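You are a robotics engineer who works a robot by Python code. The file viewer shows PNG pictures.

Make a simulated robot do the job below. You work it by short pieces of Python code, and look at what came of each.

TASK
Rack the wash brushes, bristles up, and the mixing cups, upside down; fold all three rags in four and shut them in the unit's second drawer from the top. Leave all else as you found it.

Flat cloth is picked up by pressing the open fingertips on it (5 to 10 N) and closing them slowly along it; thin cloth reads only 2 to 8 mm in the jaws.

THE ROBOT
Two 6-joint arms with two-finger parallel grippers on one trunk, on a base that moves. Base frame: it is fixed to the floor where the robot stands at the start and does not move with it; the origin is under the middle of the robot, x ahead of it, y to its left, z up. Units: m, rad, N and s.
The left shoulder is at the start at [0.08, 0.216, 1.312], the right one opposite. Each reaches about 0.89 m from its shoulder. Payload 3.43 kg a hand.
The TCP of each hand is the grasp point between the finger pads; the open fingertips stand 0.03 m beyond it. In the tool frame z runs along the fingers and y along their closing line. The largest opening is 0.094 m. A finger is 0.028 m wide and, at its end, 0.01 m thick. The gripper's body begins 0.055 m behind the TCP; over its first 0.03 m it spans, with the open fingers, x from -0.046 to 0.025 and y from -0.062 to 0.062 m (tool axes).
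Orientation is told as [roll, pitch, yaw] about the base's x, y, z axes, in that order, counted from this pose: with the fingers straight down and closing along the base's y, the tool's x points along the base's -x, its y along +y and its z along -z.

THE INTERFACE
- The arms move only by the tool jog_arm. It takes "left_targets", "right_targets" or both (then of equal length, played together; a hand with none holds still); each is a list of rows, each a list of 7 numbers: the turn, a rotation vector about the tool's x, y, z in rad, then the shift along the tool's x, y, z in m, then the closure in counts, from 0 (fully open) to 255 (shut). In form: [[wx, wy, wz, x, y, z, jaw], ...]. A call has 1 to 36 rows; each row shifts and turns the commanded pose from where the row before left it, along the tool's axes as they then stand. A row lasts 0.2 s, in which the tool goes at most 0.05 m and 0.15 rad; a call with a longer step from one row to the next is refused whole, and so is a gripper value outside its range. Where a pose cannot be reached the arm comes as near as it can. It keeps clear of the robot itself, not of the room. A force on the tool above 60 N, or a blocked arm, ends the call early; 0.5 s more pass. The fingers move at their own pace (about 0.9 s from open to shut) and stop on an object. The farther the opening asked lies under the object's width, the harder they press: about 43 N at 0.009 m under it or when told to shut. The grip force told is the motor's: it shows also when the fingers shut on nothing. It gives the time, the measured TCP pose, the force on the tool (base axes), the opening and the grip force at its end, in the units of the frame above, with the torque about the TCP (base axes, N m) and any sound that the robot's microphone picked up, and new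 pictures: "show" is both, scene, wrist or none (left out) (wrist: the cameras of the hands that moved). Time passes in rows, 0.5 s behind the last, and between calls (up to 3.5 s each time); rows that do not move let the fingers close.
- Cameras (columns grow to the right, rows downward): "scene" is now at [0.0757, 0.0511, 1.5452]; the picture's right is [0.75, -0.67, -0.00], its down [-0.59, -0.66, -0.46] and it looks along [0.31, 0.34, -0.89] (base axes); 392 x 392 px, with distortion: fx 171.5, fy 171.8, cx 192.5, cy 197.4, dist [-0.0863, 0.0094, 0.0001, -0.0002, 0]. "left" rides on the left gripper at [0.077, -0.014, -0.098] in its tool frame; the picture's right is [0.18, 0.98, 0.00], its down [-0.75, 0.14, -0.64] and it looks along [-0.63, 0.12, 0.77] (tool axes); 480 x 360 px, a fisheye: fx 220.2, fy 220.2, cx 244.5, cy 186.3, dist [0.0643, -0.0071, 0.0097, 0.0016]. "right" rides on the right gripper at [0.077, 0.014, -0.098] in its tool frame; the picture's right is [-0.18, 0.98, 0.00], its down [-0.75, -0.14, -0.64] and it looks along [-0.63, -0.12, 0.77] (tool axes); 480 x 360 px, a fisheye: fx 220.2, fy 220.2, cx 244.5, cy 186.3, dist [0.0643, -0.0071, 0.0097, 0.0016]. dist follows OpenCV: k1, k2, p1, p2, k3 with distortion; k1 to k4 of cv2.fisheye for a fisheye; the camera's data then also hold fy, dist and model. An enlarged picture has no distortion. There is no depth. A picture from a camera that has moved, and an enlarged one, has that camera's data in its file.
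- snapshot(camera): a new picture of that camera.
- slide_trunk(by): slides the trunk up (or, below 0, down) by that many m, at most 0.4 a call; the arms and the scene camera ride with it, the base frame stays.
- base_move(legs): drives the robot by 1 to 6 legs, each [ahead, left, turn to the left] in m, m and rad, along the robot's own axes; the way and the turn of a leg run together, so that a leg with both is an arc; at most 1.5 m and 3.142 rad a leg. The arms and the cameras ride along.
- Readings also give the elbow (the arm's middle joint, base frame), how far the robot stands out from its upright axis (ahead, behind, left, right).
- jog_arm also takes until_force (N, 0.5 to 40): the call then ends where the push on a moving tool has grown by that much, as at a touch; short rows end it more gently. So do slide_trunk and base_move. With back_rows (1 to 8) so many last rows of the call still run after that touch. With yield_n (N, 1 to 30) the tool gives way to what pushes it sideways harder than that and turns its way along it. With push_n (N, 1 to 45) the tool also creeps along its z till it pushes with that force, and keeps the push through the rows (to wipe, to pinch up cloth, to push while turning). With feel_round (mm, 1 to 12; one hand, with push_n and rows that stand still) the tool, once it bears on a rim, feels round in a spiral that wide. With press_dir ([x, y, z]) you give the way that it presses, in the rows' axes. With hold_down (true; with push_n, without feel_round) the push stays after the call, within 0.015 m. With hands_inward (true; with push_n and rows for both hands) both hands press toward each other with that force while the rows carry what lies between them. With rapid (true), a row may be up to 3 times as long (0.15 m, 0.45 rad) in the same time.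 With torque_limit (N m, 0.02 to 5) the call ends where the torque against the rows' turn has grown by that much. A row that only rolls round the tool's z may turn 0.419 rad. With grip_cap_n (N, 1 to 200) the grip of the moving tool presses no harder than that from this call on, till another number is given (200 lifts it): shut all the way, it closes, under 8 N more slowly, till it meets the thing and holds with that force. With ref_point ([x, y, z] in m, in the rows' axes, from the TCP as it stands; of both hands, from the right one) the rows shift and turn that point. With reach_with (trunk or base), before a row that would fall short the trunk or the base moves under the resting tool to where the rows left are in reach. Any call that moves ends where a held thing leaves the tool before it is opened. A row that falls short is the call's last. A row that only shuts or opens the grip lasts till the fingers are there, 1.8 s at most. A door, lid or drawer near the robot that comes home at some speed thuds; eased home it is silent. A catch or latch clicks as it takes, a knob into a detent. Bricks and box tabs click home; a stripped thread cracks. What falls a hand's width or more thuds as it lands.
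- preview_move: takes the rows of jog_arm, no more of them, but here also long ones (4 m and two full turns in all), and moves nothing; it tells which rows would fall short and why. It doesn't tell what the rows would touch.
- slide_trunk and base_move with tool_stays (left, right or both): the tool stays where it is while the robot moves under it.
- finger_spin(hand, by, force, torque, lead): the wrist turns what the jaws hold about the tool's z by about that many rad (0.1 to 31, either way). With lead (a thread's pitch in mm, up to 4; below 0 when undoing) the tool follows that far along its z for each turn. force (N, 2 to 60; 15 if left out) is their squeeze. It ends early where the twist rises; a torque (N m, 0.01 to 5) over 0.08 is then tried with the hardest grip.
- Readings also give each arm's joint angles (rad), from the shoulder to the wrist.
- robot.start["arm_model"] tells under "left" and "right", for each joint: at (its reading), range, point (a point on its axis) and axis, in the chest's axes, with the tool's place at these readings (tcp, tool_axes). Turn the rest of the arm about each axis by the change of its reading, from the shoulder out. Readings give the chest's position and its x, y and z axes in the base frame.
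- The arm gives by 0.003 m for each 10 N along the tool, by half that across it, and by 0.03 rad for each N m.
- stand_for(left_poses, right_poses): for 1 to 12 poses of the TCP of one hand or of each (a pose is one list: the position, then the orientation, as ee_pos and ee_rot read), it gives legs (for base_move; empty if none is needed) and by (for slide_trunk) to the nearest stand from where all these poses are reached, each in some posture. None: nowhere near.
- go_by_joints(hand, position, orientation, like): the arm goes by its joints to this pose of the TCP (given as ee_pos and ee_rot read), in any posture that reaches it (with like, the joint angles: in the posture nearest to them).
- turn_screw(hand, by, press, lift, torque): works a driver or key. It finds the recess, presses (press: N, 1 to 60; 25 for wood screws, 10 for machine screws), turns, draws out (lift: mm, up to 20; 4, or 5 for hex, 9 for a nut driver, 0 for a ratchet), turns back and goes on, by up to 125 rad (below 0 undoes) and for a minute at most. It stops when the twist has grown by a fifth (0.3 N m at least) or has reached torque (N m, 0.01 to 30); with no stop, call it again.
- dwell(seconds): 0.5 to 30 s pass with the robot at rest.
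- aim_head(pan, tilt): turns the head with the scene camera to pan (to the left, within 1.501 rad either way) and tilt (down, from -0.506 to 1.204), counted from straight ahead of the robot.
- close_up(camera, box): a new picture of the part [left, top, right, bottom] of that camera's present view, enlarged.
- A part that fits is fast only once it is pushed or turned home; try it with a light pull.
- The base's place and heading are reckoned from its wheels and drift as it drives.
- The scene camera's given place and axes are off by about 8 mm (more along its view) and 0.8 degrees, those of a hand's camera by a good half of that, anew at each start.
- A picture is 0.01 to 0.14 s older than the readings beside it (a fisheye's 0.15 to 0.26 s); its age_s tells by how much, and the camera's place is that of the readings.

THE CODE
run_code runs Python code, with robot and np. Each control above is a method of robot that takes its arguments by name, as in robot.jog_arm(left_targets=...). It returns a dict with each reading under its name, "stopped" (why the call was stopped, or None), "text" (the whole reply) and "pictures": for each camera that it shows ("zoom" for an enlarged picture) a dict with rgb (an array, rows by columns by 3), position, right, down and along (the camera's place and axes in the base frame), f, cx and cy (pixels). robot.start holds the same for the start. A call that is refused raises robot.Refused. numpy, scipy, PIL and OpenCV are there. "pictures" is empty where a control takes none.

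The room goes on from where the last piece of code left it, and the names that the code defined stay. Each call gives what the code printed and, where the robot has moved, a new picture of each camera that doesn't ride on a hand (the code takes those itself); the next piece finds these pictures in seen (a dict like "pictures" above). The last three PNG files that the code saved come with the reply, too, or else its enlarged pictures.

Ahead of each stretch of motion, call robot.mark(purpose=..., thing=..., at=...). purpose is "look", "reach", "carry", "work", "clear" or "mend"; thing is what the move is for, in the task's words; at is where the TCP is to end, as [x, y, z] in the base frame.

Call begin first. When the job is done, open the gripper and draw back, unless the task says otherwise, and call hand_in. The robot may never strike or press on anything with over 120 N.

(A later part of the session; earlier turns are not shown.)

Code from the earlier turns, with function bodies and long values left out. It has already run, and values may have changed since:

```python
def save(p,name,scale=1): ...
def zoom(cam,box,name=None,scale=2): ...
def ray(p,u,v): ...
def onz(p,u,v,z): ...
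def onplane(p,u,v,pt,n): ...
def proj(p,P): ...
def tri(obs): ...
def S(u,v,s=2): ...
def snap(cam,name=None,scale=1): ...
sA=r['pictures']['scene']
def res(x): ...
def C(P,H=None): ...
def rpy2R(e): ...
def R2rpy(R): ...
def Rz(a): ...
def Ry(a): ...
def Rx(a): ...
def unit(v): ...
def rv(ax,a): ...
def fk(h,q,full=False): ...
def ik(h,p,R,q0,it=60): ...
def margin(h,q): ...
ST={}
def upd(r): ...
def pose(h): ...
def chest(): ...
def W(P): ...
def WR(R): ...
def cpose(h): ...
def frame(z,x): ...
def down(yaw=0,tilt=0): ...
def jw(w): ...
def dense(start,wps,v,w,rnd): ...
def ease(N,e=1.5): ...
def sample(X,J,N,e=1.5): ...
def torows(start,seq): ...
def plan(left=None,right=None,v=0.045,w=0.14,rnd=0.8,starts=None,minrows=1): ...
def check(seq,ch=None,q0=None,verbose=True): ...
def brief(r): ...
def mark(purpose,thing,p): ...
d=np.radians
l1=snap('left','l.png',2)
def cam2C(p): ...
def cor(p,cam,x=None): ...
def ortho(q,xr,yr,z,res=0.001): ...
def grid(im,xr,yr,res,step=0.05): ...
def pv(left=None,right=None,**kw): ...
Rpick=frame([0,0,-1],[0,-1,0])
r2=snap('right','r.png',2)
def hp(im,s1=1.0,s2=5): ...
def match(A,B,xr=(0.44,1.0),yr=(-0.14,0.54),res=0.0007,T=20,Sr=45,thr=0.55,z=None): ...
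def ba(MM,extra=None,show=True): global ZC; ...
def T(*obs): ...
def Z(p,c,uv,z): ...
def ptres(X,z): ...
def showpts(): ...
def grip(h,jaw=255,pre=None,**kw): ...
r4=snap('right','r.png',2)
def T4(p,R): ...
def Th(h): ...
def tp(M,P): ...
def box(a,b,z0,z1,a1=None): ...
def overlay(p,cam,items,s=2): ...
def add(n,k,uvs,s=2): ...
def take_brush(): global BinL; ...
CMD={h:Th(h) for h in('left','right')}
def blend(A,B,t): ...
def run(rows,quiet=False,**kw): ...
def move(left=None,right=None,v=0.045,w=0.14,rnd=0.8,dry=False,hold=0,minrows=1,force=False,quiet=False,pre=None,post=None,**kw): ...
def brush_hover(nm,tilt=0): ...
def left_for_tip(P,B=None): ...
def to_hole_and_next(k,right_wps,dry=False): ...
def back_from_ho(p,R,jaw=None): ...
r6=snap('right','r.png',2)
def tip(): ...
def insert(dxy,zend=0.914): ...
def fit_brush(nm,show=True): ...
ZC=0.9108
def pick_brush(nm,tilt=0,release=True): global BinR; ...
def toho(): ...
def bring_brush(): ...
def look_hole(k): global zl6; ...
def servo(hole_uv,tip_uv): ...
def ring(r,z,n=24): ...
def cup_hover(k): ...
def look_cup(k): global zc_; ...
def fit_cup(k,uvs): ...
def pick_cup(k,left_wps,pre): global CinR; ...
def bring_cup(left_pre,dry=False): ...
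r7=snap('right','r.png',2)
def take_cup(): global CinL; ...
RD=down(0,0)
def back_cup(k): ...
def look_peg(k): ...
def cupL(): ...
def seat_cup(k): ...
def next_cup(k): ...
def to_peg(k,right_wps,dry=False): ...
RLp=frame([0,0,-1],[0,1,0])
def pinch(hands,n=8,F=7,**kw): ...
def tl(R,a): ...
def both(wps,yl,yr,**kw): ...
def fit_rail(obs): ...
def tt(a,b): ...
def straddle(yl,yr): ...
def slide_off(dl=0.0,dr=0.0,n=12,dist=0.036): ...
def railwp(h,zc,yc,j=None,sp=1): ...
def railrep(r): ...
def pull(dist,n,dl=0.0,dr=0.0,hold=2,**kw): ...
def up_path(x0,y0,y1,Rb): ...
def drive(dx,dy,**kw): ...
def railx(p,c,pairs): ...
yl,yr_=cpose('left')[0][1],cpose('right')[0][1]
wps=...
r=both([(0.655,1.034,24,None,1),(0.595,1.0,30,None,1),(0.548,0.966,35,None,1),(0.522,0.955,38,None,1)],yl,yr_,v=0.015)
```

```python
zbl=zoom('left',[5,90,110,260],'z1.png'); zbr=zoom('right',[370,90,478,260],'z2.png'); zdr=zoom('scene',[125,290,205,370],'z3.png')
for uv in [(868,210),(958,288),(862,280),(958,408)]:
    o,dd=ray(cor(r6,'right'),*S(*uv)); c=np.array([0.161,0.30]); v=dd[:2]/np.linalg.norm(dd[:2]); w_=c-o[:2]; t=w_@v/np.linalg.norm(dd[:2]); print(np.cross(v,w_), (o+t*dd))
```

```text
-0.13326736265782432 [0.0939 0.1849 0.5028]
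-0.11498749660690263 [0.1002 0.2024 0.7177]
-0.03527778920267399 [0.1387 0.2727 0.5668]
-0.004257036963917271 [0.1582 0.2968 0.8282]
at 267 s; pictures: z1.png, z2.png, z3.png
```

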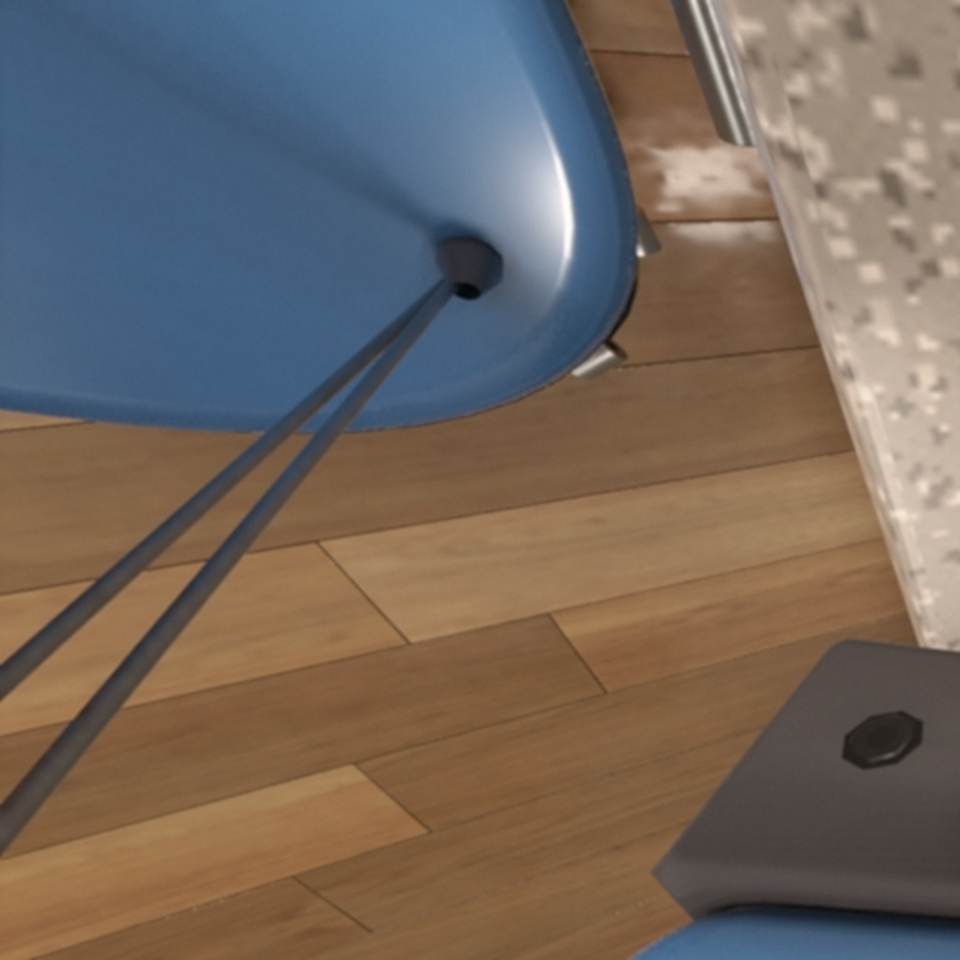

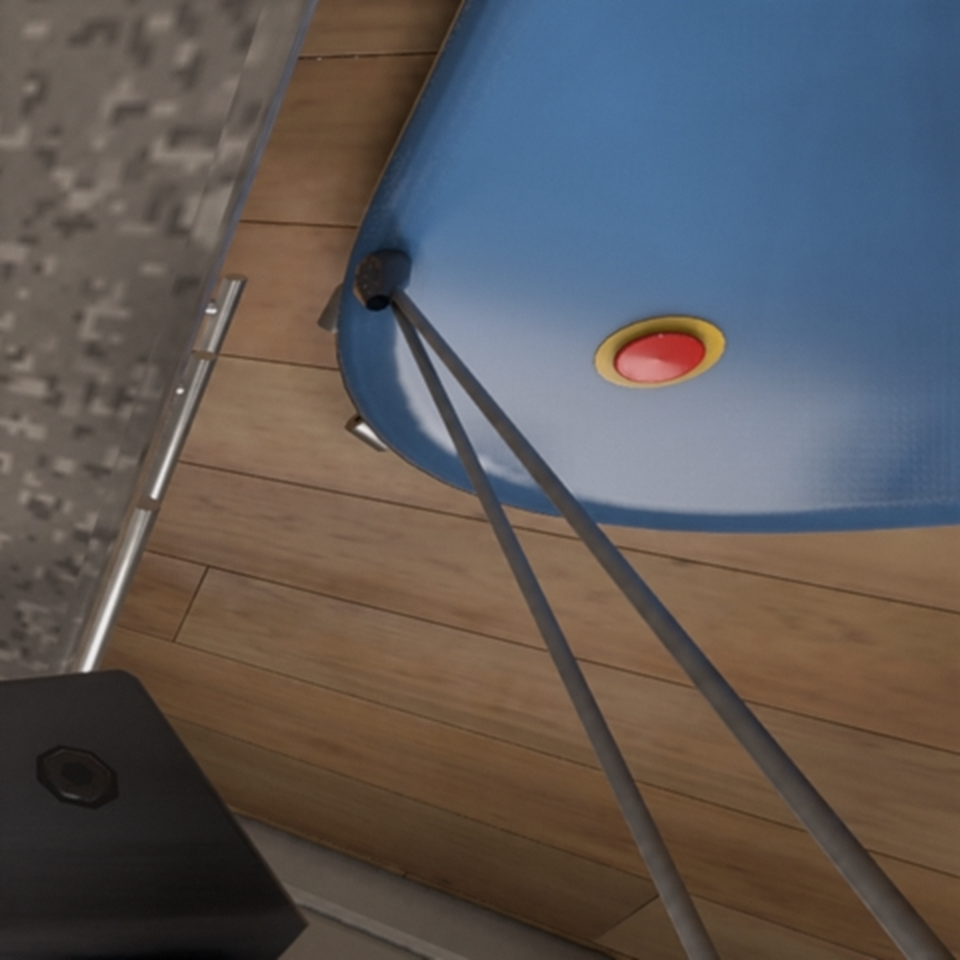

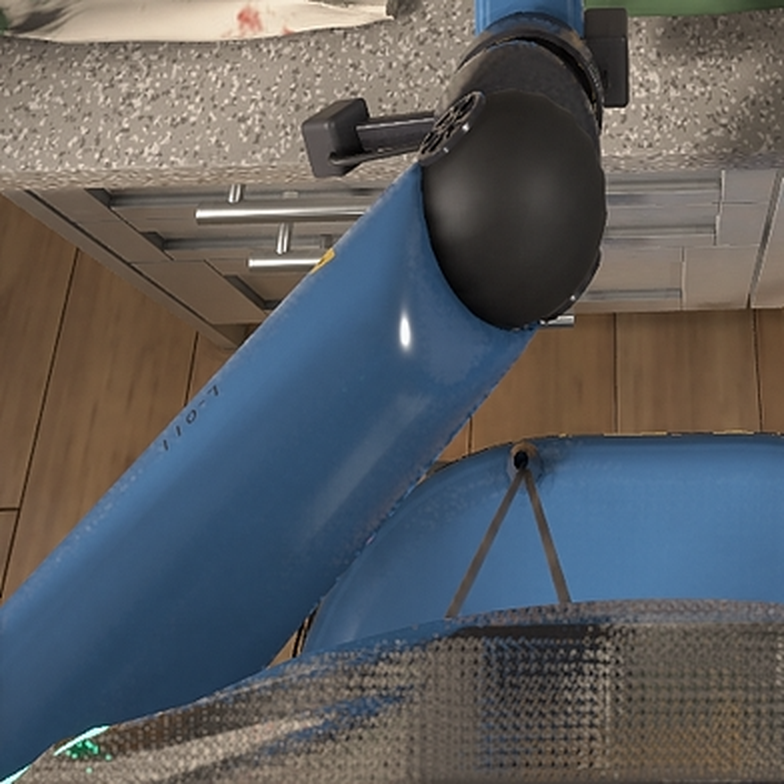

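```python
qa,qb=cor(zbr,'right'),cor(zdr,'scene'); c0=C(ST['chest position'])
X,e=tri([(qa,*S(385,292)),(qb,*S(522,466))]); print('anchor rel',X-[c0[0],c0[1],0],e)
def pl_(q,a,b): return unit(np.cross(ray(q,*S(*a))[1],ray(q,*S(*b))[1]))
for sa in [((400,312),(705,955)),((400,298),(930,955))]:
    for sb in [((517,478),(452,615)),((527,478),(565,600))]:
        t=np.cross(pl_(qa,*sa),pl_(qb,*sb)); t=t/t[2]; print(t,[np.round(X+t*(z-X[2])-[c0[0],c0[1],0],3) for z in (0.55,0.7,1.1)])
print(tri([(qa,*S(235,277)),(qb,*S(573,321))]))
```

```text
anchor rel [0.2208 0.1004 0.3138] [0.002703614818524163, 0.0027036148185242736]
[-0.2309  0.0349  1.    ] [array([0.166, 0.109, 0.55 ]), array([0.132, 0.114, 0.7  ]), array([0.039, 0.128, 1.1  ])]
[-0.1374 -0.0962  1.    ] [array([0.188, 0.078, 0.55 ]), array([0.168, 0.063, 0.7  ]), array([0.113, 0.025, 1.1  ])]
[-0.5412  0.2249  1.    ] [array([0.093, 0.153, 0.55 ]), array([0.012, 0.187, 0.7  ]), array([-0.205,  0.277,  1.1  ])]
[-0.198  -0.1231  1.    ] [array([0.174, 0.071, 0.55 ]), array([0.144, 0.053, 0.7  ]), array([0.065, 0.004, 1.1  ])]
(array([0.457 , 0.1596, 0.4119]), [0.003065685070947464, 0.003065685070947445])
at 267 s; pictures: none, as the robot has not moved
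```

```python
mark('clear','rag',(0.495,yl,0.99))
L=[((0.497,yl,0.987),tl(RLp,38),None,0.5),((0.53,yl+0.02,1.03),tl(RLp,28)),((0.705,0.342,1.0),RD,jw(0.06))]
R_=[((0.497,yr_,0.987),tl(Rpick,38),None,0.5),((0.505,yr_-0.02,1.035),tl(Rpick,40),jw(0.04))]
mark('reach','rag',(0.705,0.342,1.0))
seq,rows=plan(left=L,starts={'left':(CMD['left'][:3,3],CMD['left'][:3,:3],jw(0.024))}); nL=len(rows['left'])
R_.append((None,None,None,0.05/max(1,nL-5)))
r=move(left=L,right=R_,pre={'left':jw(0.024),'right':jw(0.024)})
lo=snap('left','l.png',2); so=zoom('scene',[105,225,235,310],'z1.png',3)
xr=(0.46,0.82); yr=(0.16,0.52)
zo=zoom('left',[100,0,400,230])
save(grid(ortho(cor(zo,'left'),xr,yr,ZC+0.005,0.0005),xr,yr,0.0005),'o.png')
```

```text
left rows 16 err 0.0001 margin(j,row) (0.176, 6, 14) maxdq 0.12 elbow z 1.13 q [ 0.07  0.31  0.    1.52  0.   -1.83 -0.05]
right rows 16 err 0.0000 margin(j,row) (0.233, 4, 15) maxdq 0.08 elbow z 1.16 q [-0.49 -0.57  0.    2.33 -0.33 -1.14 -1.06]
t=271.6 stopped=None
 left: C[0.7054 0.343  0.9989] z[-0.006 -0.003 -1.   ] y[-0.     1.    -0.003] F[-0.6  0.2 -0.4] w=0.0636 g=0.1
 right: C[ 0.5052 -0.0439  1.0315] z[ 0.641 -0.004 -0.767] y[-0.767 -0.001 -0.641] F[0.3 0.1 0.8] w=0.0399 g=0.0
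 chest C[0.1595 0.1029 1.4926]
 left joints allow a turn about the tool's z of: [2.793, -2.967]
 right joints allow a turn about the tool's z of: [4.014, -1.92]
at 272 s; pictures: scene, l.png, z1.png, o.png
```

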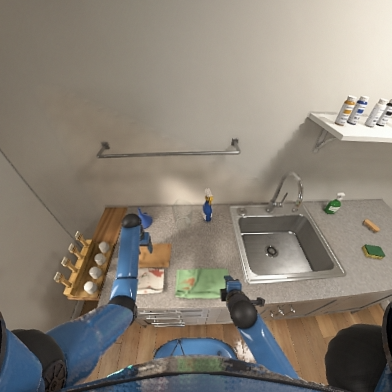

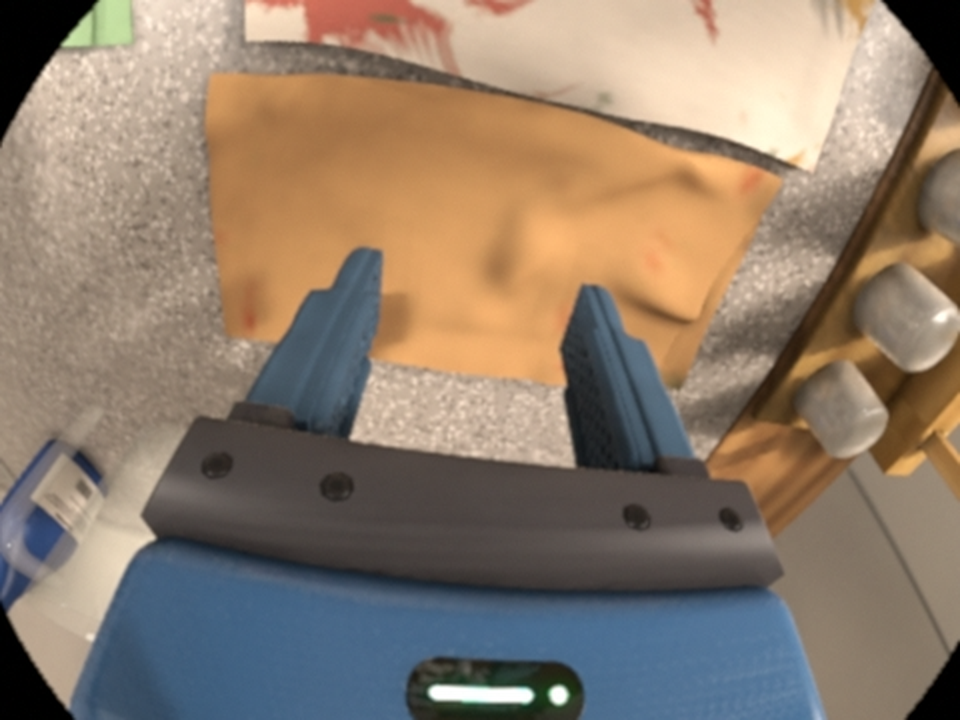

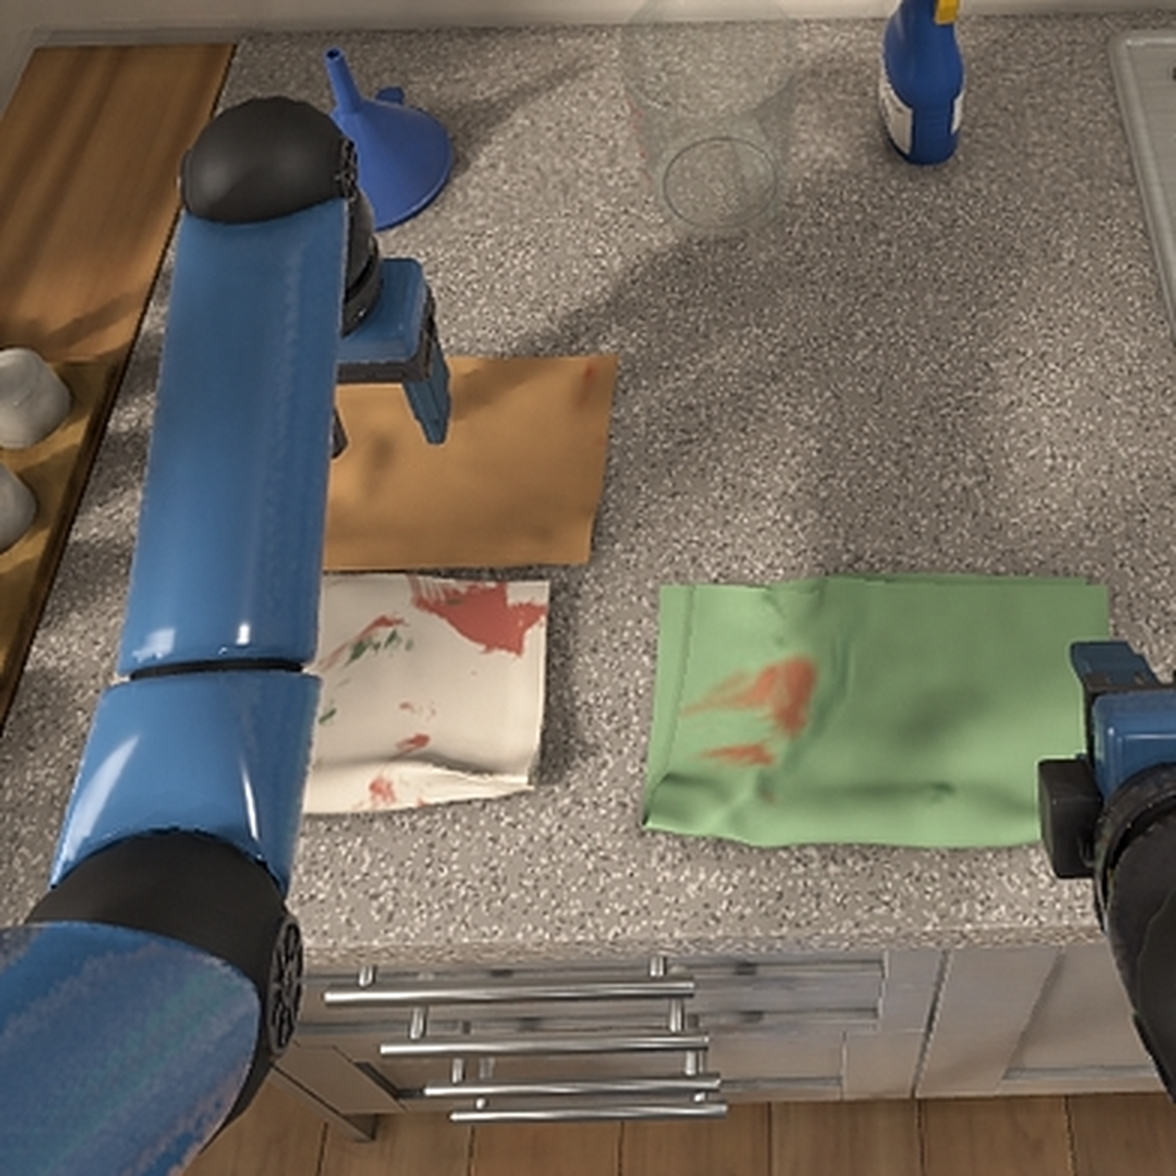

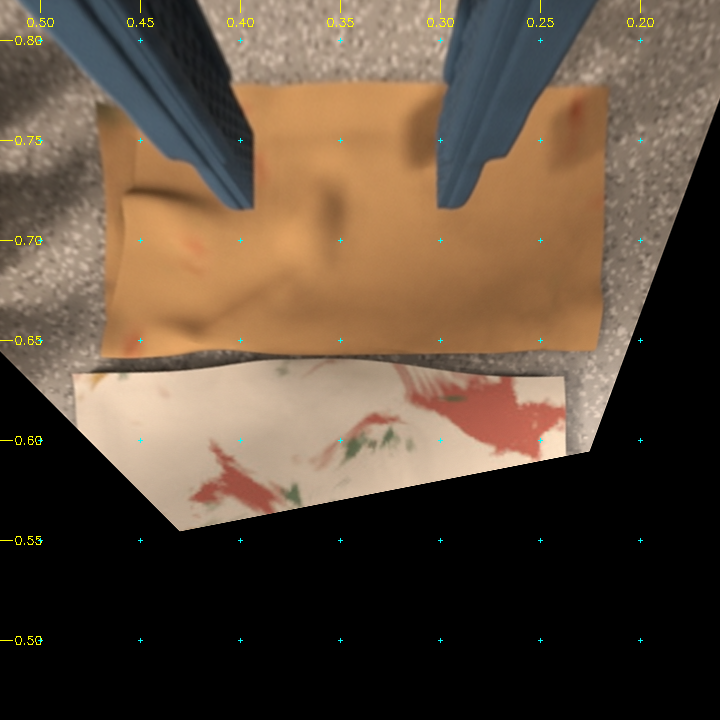

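```python
mark('work','rag',(0.711,0.3435,0.946))
r=move(left=[((0.711,0.3435,0.975),RD,jw(0.062)),((0.711,0.3435,0.953),RD,None,0.6)],v=0.02,quiet=True)
r=pinch(['left'],n=9,F=8)
snap('left','l.png',2); z=zoom('scene',[110,225,185,300],'z1.png'); snap('right','r.png',2)
```

```text
t=277.6 stopped=None
 left: C[0.7123 0.3435 0.9411] z[-0.     0.001 -1.   ] y[-0.004  1.     0.001] F[1.  0.3 9.3] w=0.0085 g=33.7
 right: C[ 0.5035 -0.0441  1.0327] z[ 0.641 -0.004 -0.767] y[-0.767 -0.001 -0.641] F[0.4 0.5 0.1] w=0.0399 g=0.0
 chest C[0.1576 0.1017 1.4917]
 left_mean force: [-0.06, 0.05, 6.01]
 right_mean force: [0.09, 0.07, -0.01]
 left joints allow a turn about the tool's z of: [2.793, -2.967]
at 278 s; pictures: scene, l.png, z1.png, r.png
```

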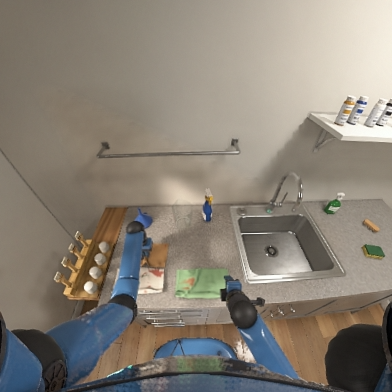

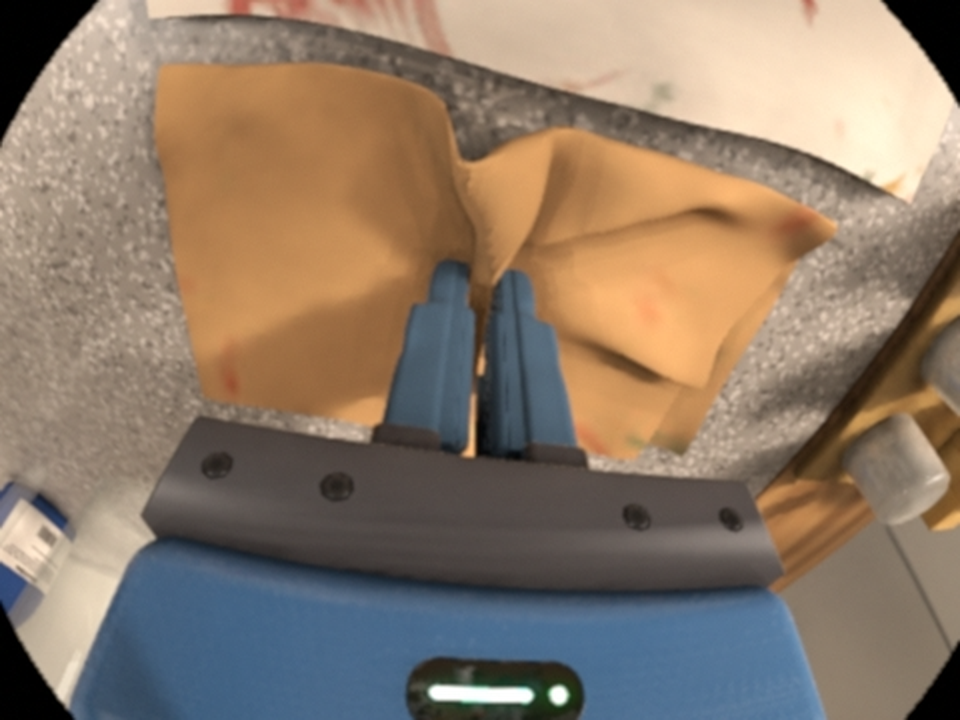

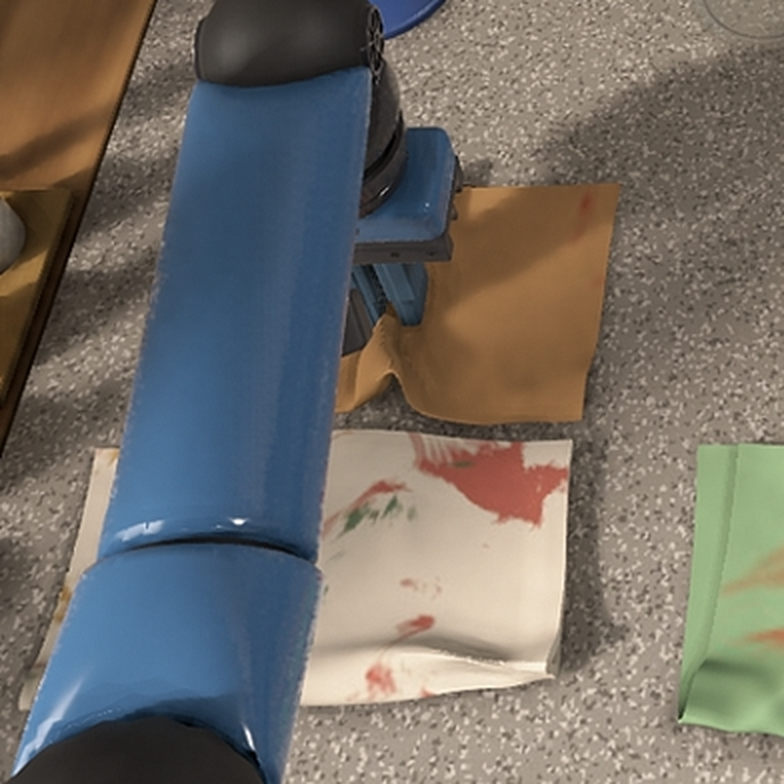

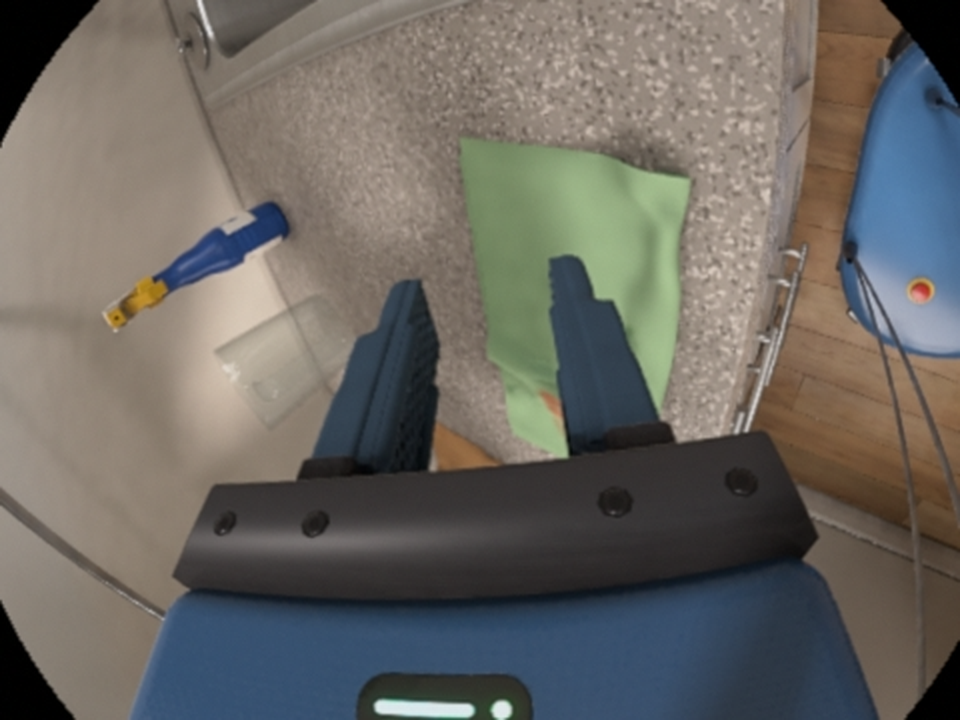

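```python
CMD['left']=Th('left'); p=cpose('left')[0]
mark('work','rag',(p[0],p[1],1.06))
r=move(left=[((p[0],p[1],1.06),down(0,d(4)))],v=0.018)
snap('left','l.png',2); z=zoom('scene',[110,215,185,290],'z1.png'); zoom('right',[170,120,320,270],'z2.png')
```

```text
left rows 8 err 0.0001 margin(j,row) (0.064, 6, 7) maxdq 0.06 elbow z 1.16 q [ 0.08  0.34  0.    1.68  0.   -1.94 -0.06]
t=280.2 stopped=None
 left: C[0.712  0.3444 1.0573] z[ 0.062  0.002 -0.998] y[0.008 1.    0.002] F[-0.6 -0.3 -0.8] w=0.0035 g=42.6
 right: C[ 0.5056 -0.0442  1.0315] z[ 0.641 -0.004 -0.767] y[-0.767 -0.001 -0.641] F[-0.2  1.3 -0.1] w=0.0399 g=0.0
 chest C[0.1602 0.1027 1.4927]
 left joints allow a turn about the tool's z of: [2.793, -2.967]
at 281 s; pictures: scene, l.png, z1.png, z2.png
```

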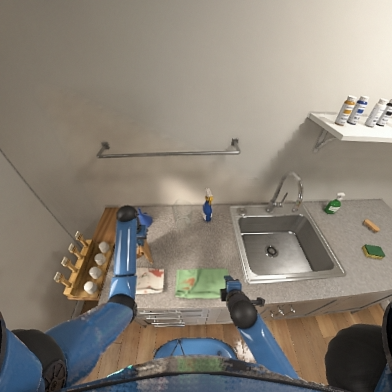

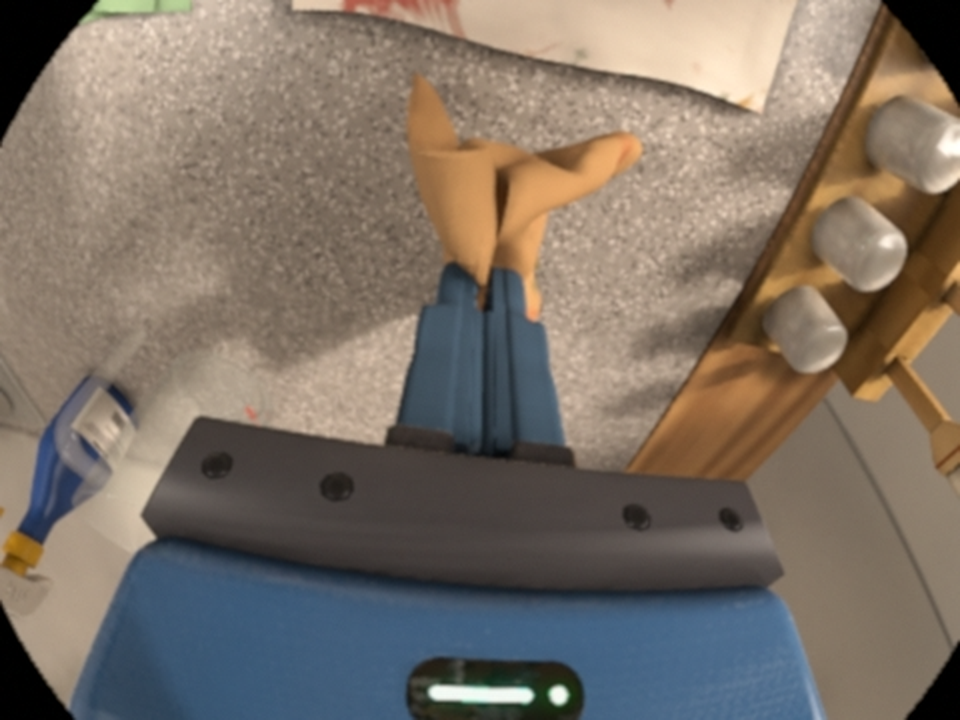

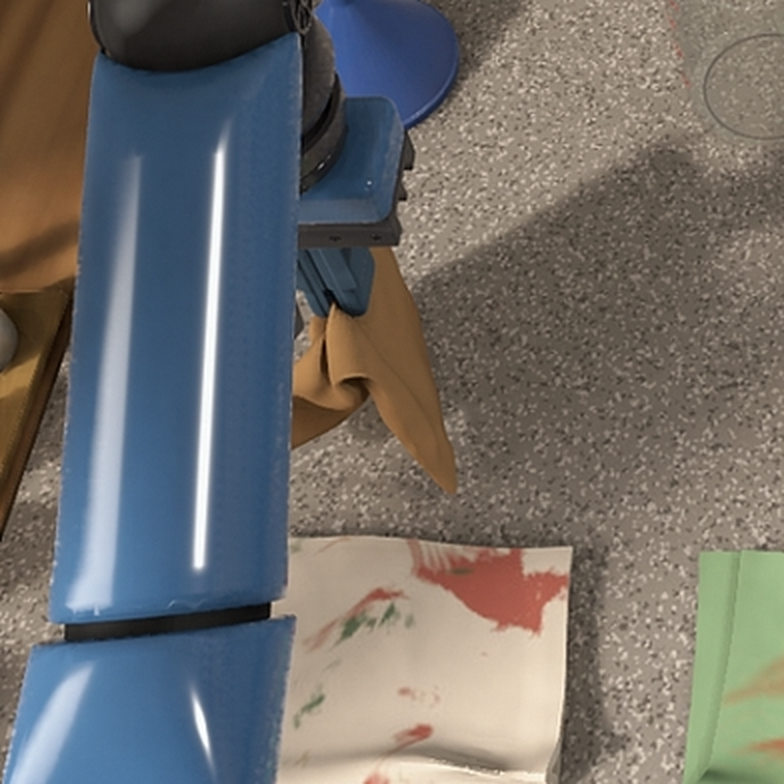

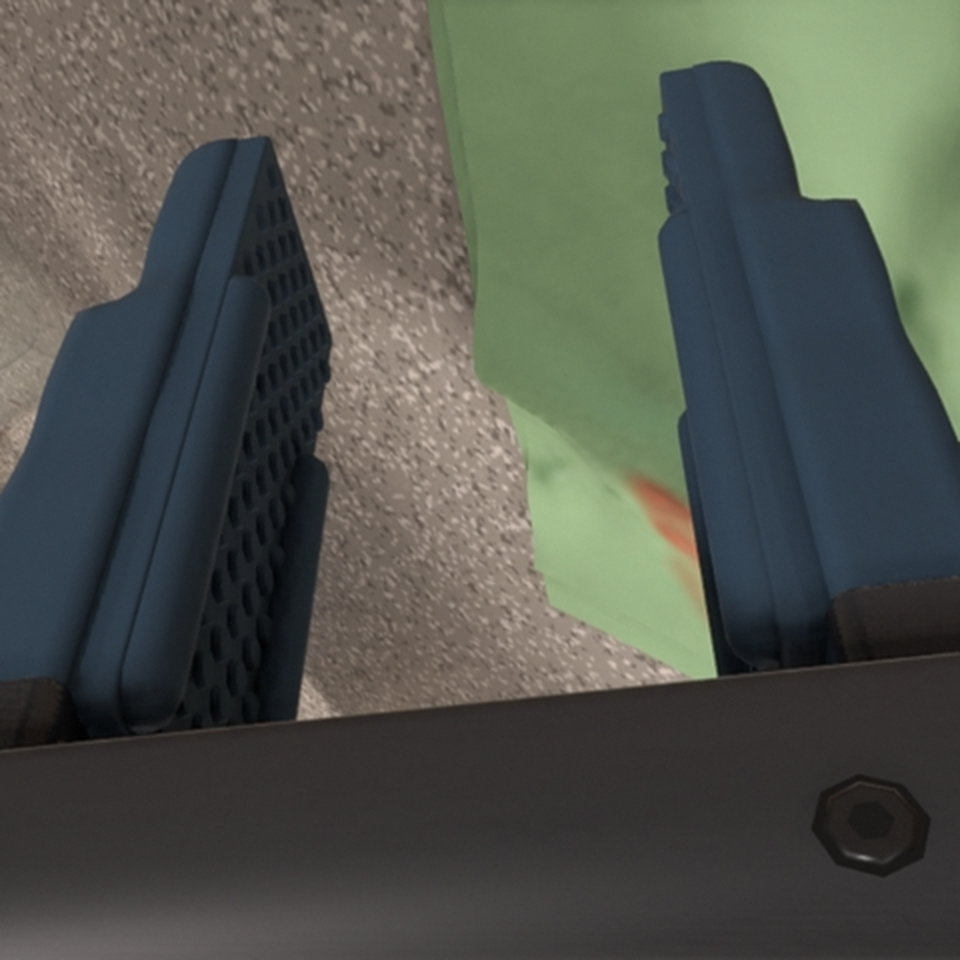

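```python
zoom('left',[180,20,340,180],'z1.png'); zoom('scene',[125,228,165,268],'z2.png',3); snap('right','r.png',2)
```

```text
at 281 s; pictures: z1.png, z2.png, r.png
```

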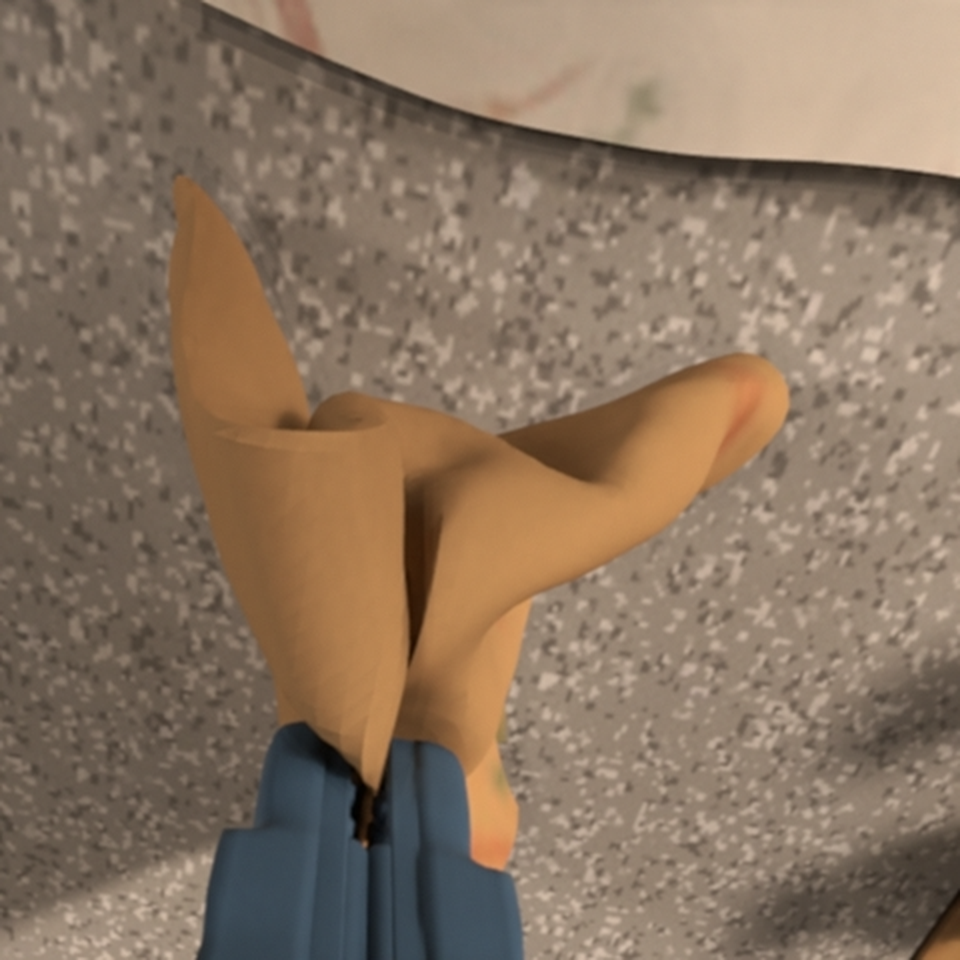

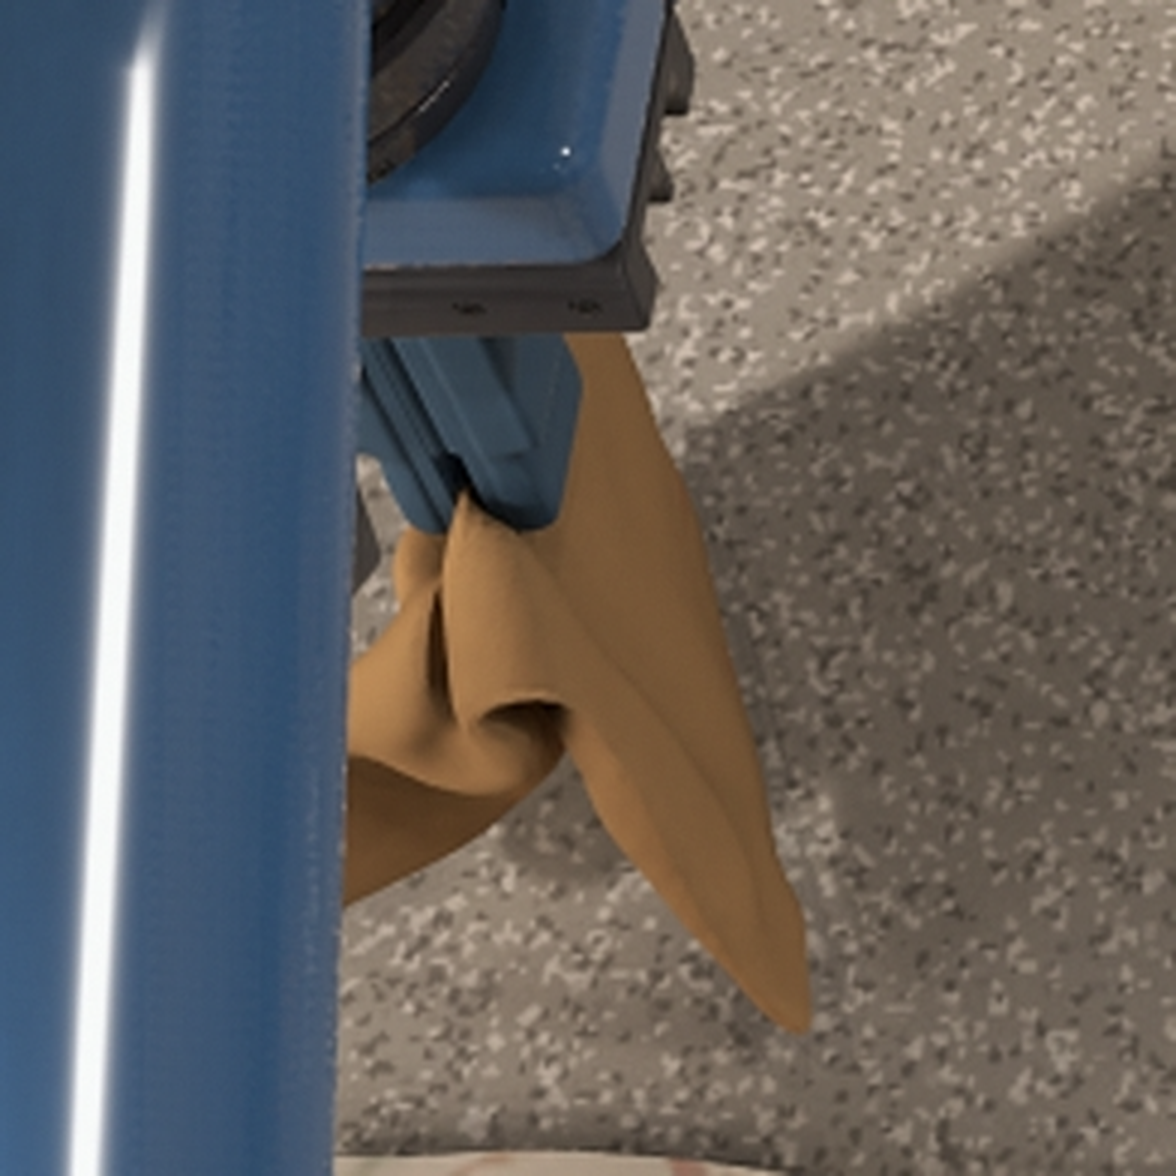

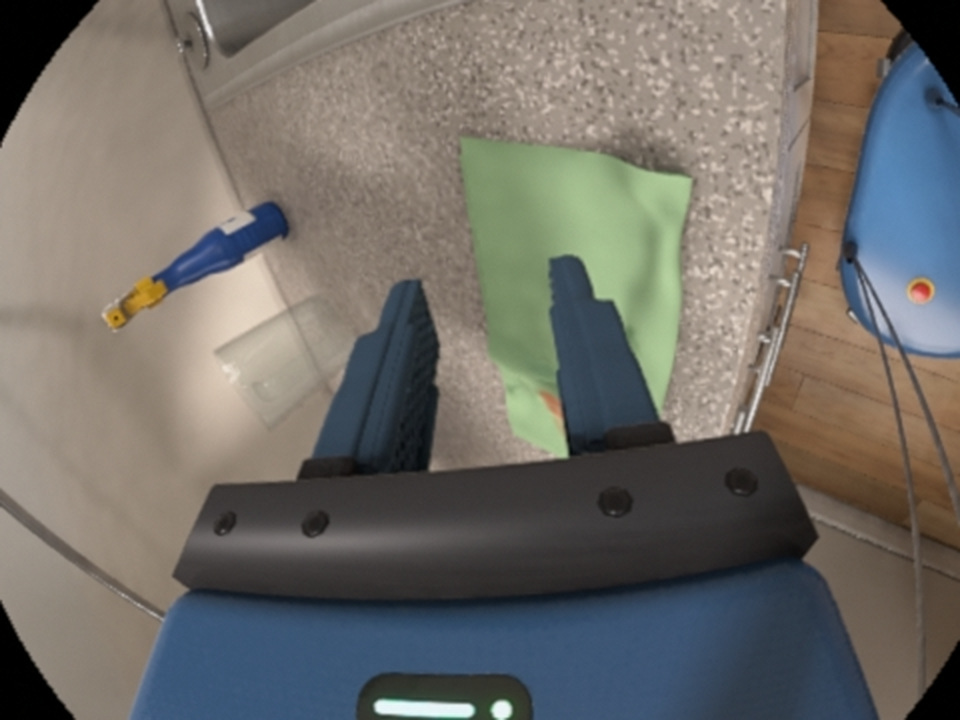

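```python
a=zoom('left',[180,20,340,180]); b=zoom('scene',[125,228,165,268])
def t2(u,v): X,e=tri([(cor(a,'left'),*S(*u)),(cor(b,'scene'),*S(*v,3))]); return X,np.round(np.array(e)*1000,1)
print('right corner',t2((183,178),(803,1033))); print('loop right',t2((220,432),(562,705))); print('loop left',t2((385,425),(470,722))); print('entry',t2((372,790),(464,492))); print('belly',t2((350,395),(520,790)))
print(cpose('left')[0])
```

```text
right corner (array([0.657 , 0.3023, 0.9246]), array([0.2, 0.2]))
loop right (array([0.6626, 0.3224, 1.0354]), array([0.4, 0.4]))
loop left (array([0.6604, 0.3379, 1.0331]), array([0.6, 0.6]))
entry (array([0.6977, 0.3438, 1.0408]), array([0., 0.]))
belly (array([0.6641, 0.3354, 1.0049]), array([0.9, 0.9]))
[0.712  0.3444 1.0573]
at 281 s; pictures: 367_zoom.png, 368_zoom.png
```

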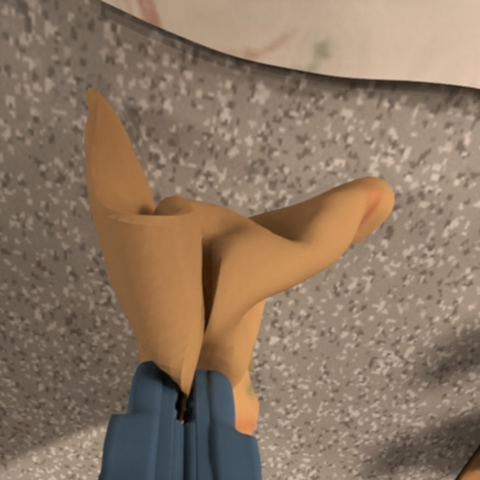

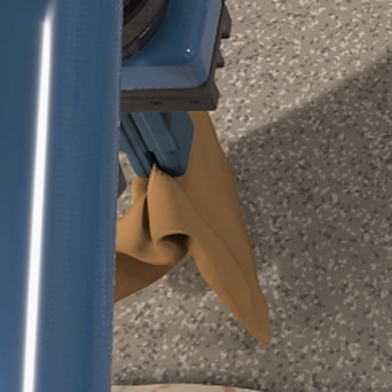

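```python
print('table leg',Z(r2,'right',(835,350),0),Z(r4,'right',(232,478),0))
print('left wall',Z(r2,'right',(780,380),0),Z(r2,'right',(900,370),0))
q=cor(so,'scene')
for i,(a_,b_) in enumerate([((325,997),(695,989)),((381,1049),(709,1043)),((426,1091),(720,1083)),((451,1116),(727,1111))]):
    print(i,onplane(q,*S(*a_,3),[0.452,0,0],[1,0,0]),onplane(q,*S(*b_,3),[0.452,0,0],[1,0,0]))
print('front right edge',onplane(q,*S(945,960,3),[0.487,0,0],[1,0,0]))
zback=zoom('right',[400,0,480,200],'z1.png'); zback2=zoom('left',[0,0,120,200],'z2.png')
save(l1,'z3.png',1)
```

```text
table leg [-0.5085  1.0646  0.    ] [-0.573   1.1491  0.    ]
left wall [-0.2927  1.1787  0.    ] [-0.9356  1.2302  0.    ]
0 [0.452  0.3507 0.8402] [0.452  0.1594 0.8286]
1 [0.452  0.3503 0.6987] [0.452  0.1587 0.6817]
2 [0.452  0.3501 0.5543] [0.452  0.1577 0.5446]
3 [0.452  0.3511 0.4513] [0.452  0.1574 0.4294]
front right edge [0.487  0.0148 0.6946]
at 281 s; pictures: z1.png, z2.png, z3.png
```

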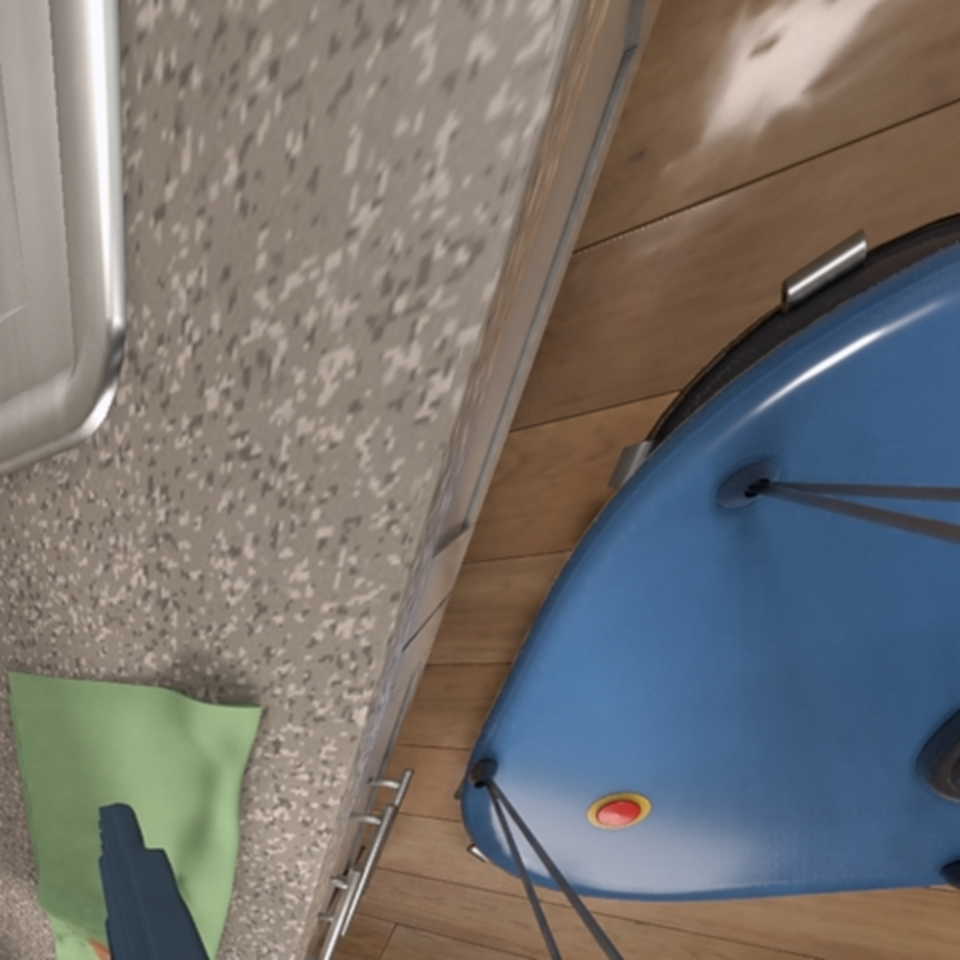

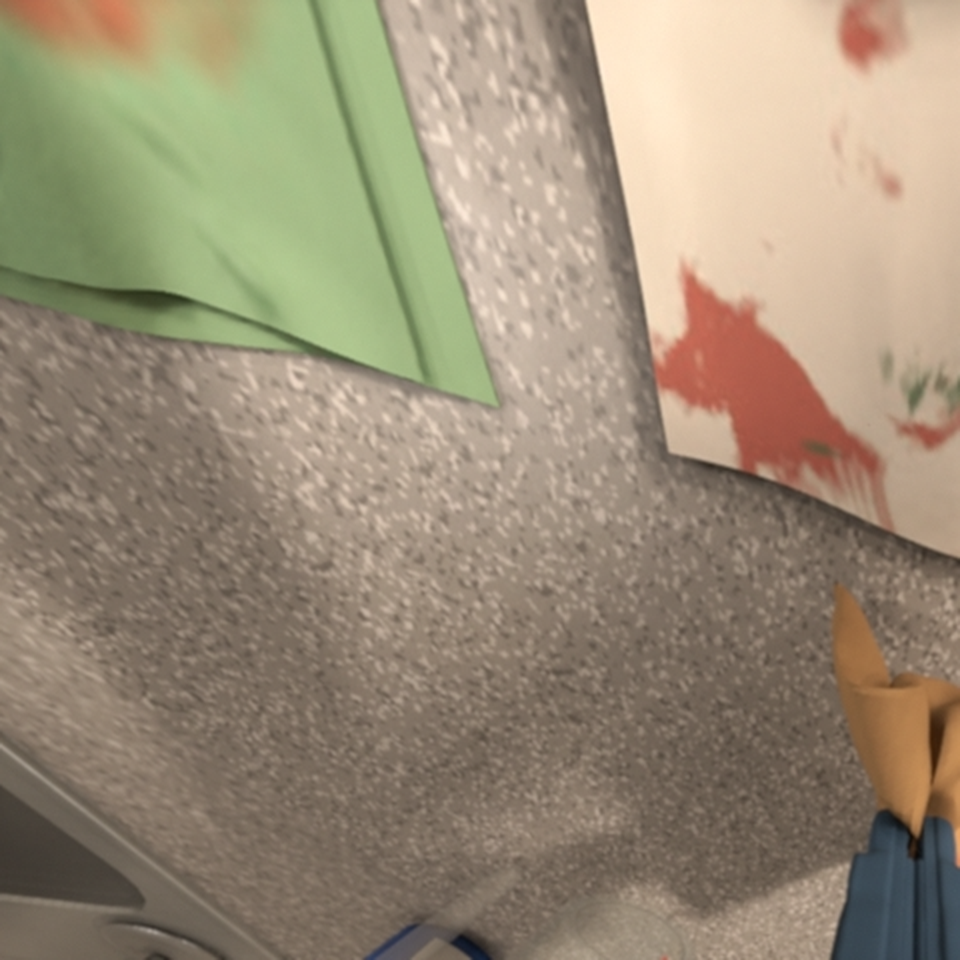

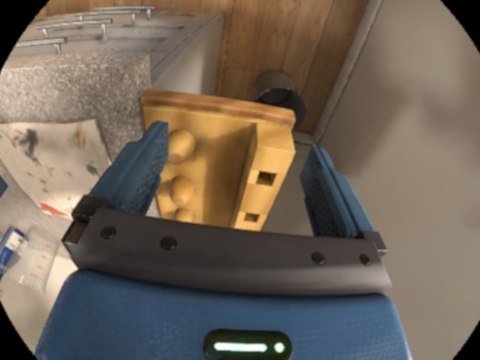

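```python
print(Z(r2,'right',(897,125),0),Z(r6,'right',(912,142),0),Z(r6,'right',(866,358),0),Z(r2,'right',(835,352),0))
print(T((r2,'right',(897,125)),(r6,'right',(912,142))), T((r2,'right',(835,352)),(r6,'right',(866,358))))
print('table top corner',T((r4,'right',(132,322)),(r7,'right',(128,322))), Z(r4,'right',(132,322),0.75))
xr=(-1.6,0.5); yr=(-1.2,1.3)
save(np.hstack([grid(ortho(cor(p,c),xr,yr,0,0.004),xr,yr,0.004,0.25) for p,c in((r2,'right'),(r6,'right'))]),'o.png')
save(np.hstack([grid(ortho(cor(p,c),xr,yr,0,0.004),xr,yr,0.004,0.25) for p,c in((r4,'right'),(sA,'scene'))]),'o2.png')
```

```text
[-0.5079  0.2498  0.    ] [-0.5029  0.2516  0.    ] [-0.5075  1.0735  0.    ] [-0.5123  1.0747  0.    ]
(array([-0.4921,  0.2473,  0.0131]), array([1.9, 1.9])) (array([-0.5058,  1.0701,  0.004 ]), array([1.7, 1.7]))
table top corner (array([0.6822, 0.2044, 1.1252]), array([33.5, 33.5])) [-0.4501  1.1205  0.75  ]
at 281 s; pictures: o.png, o2.png
```

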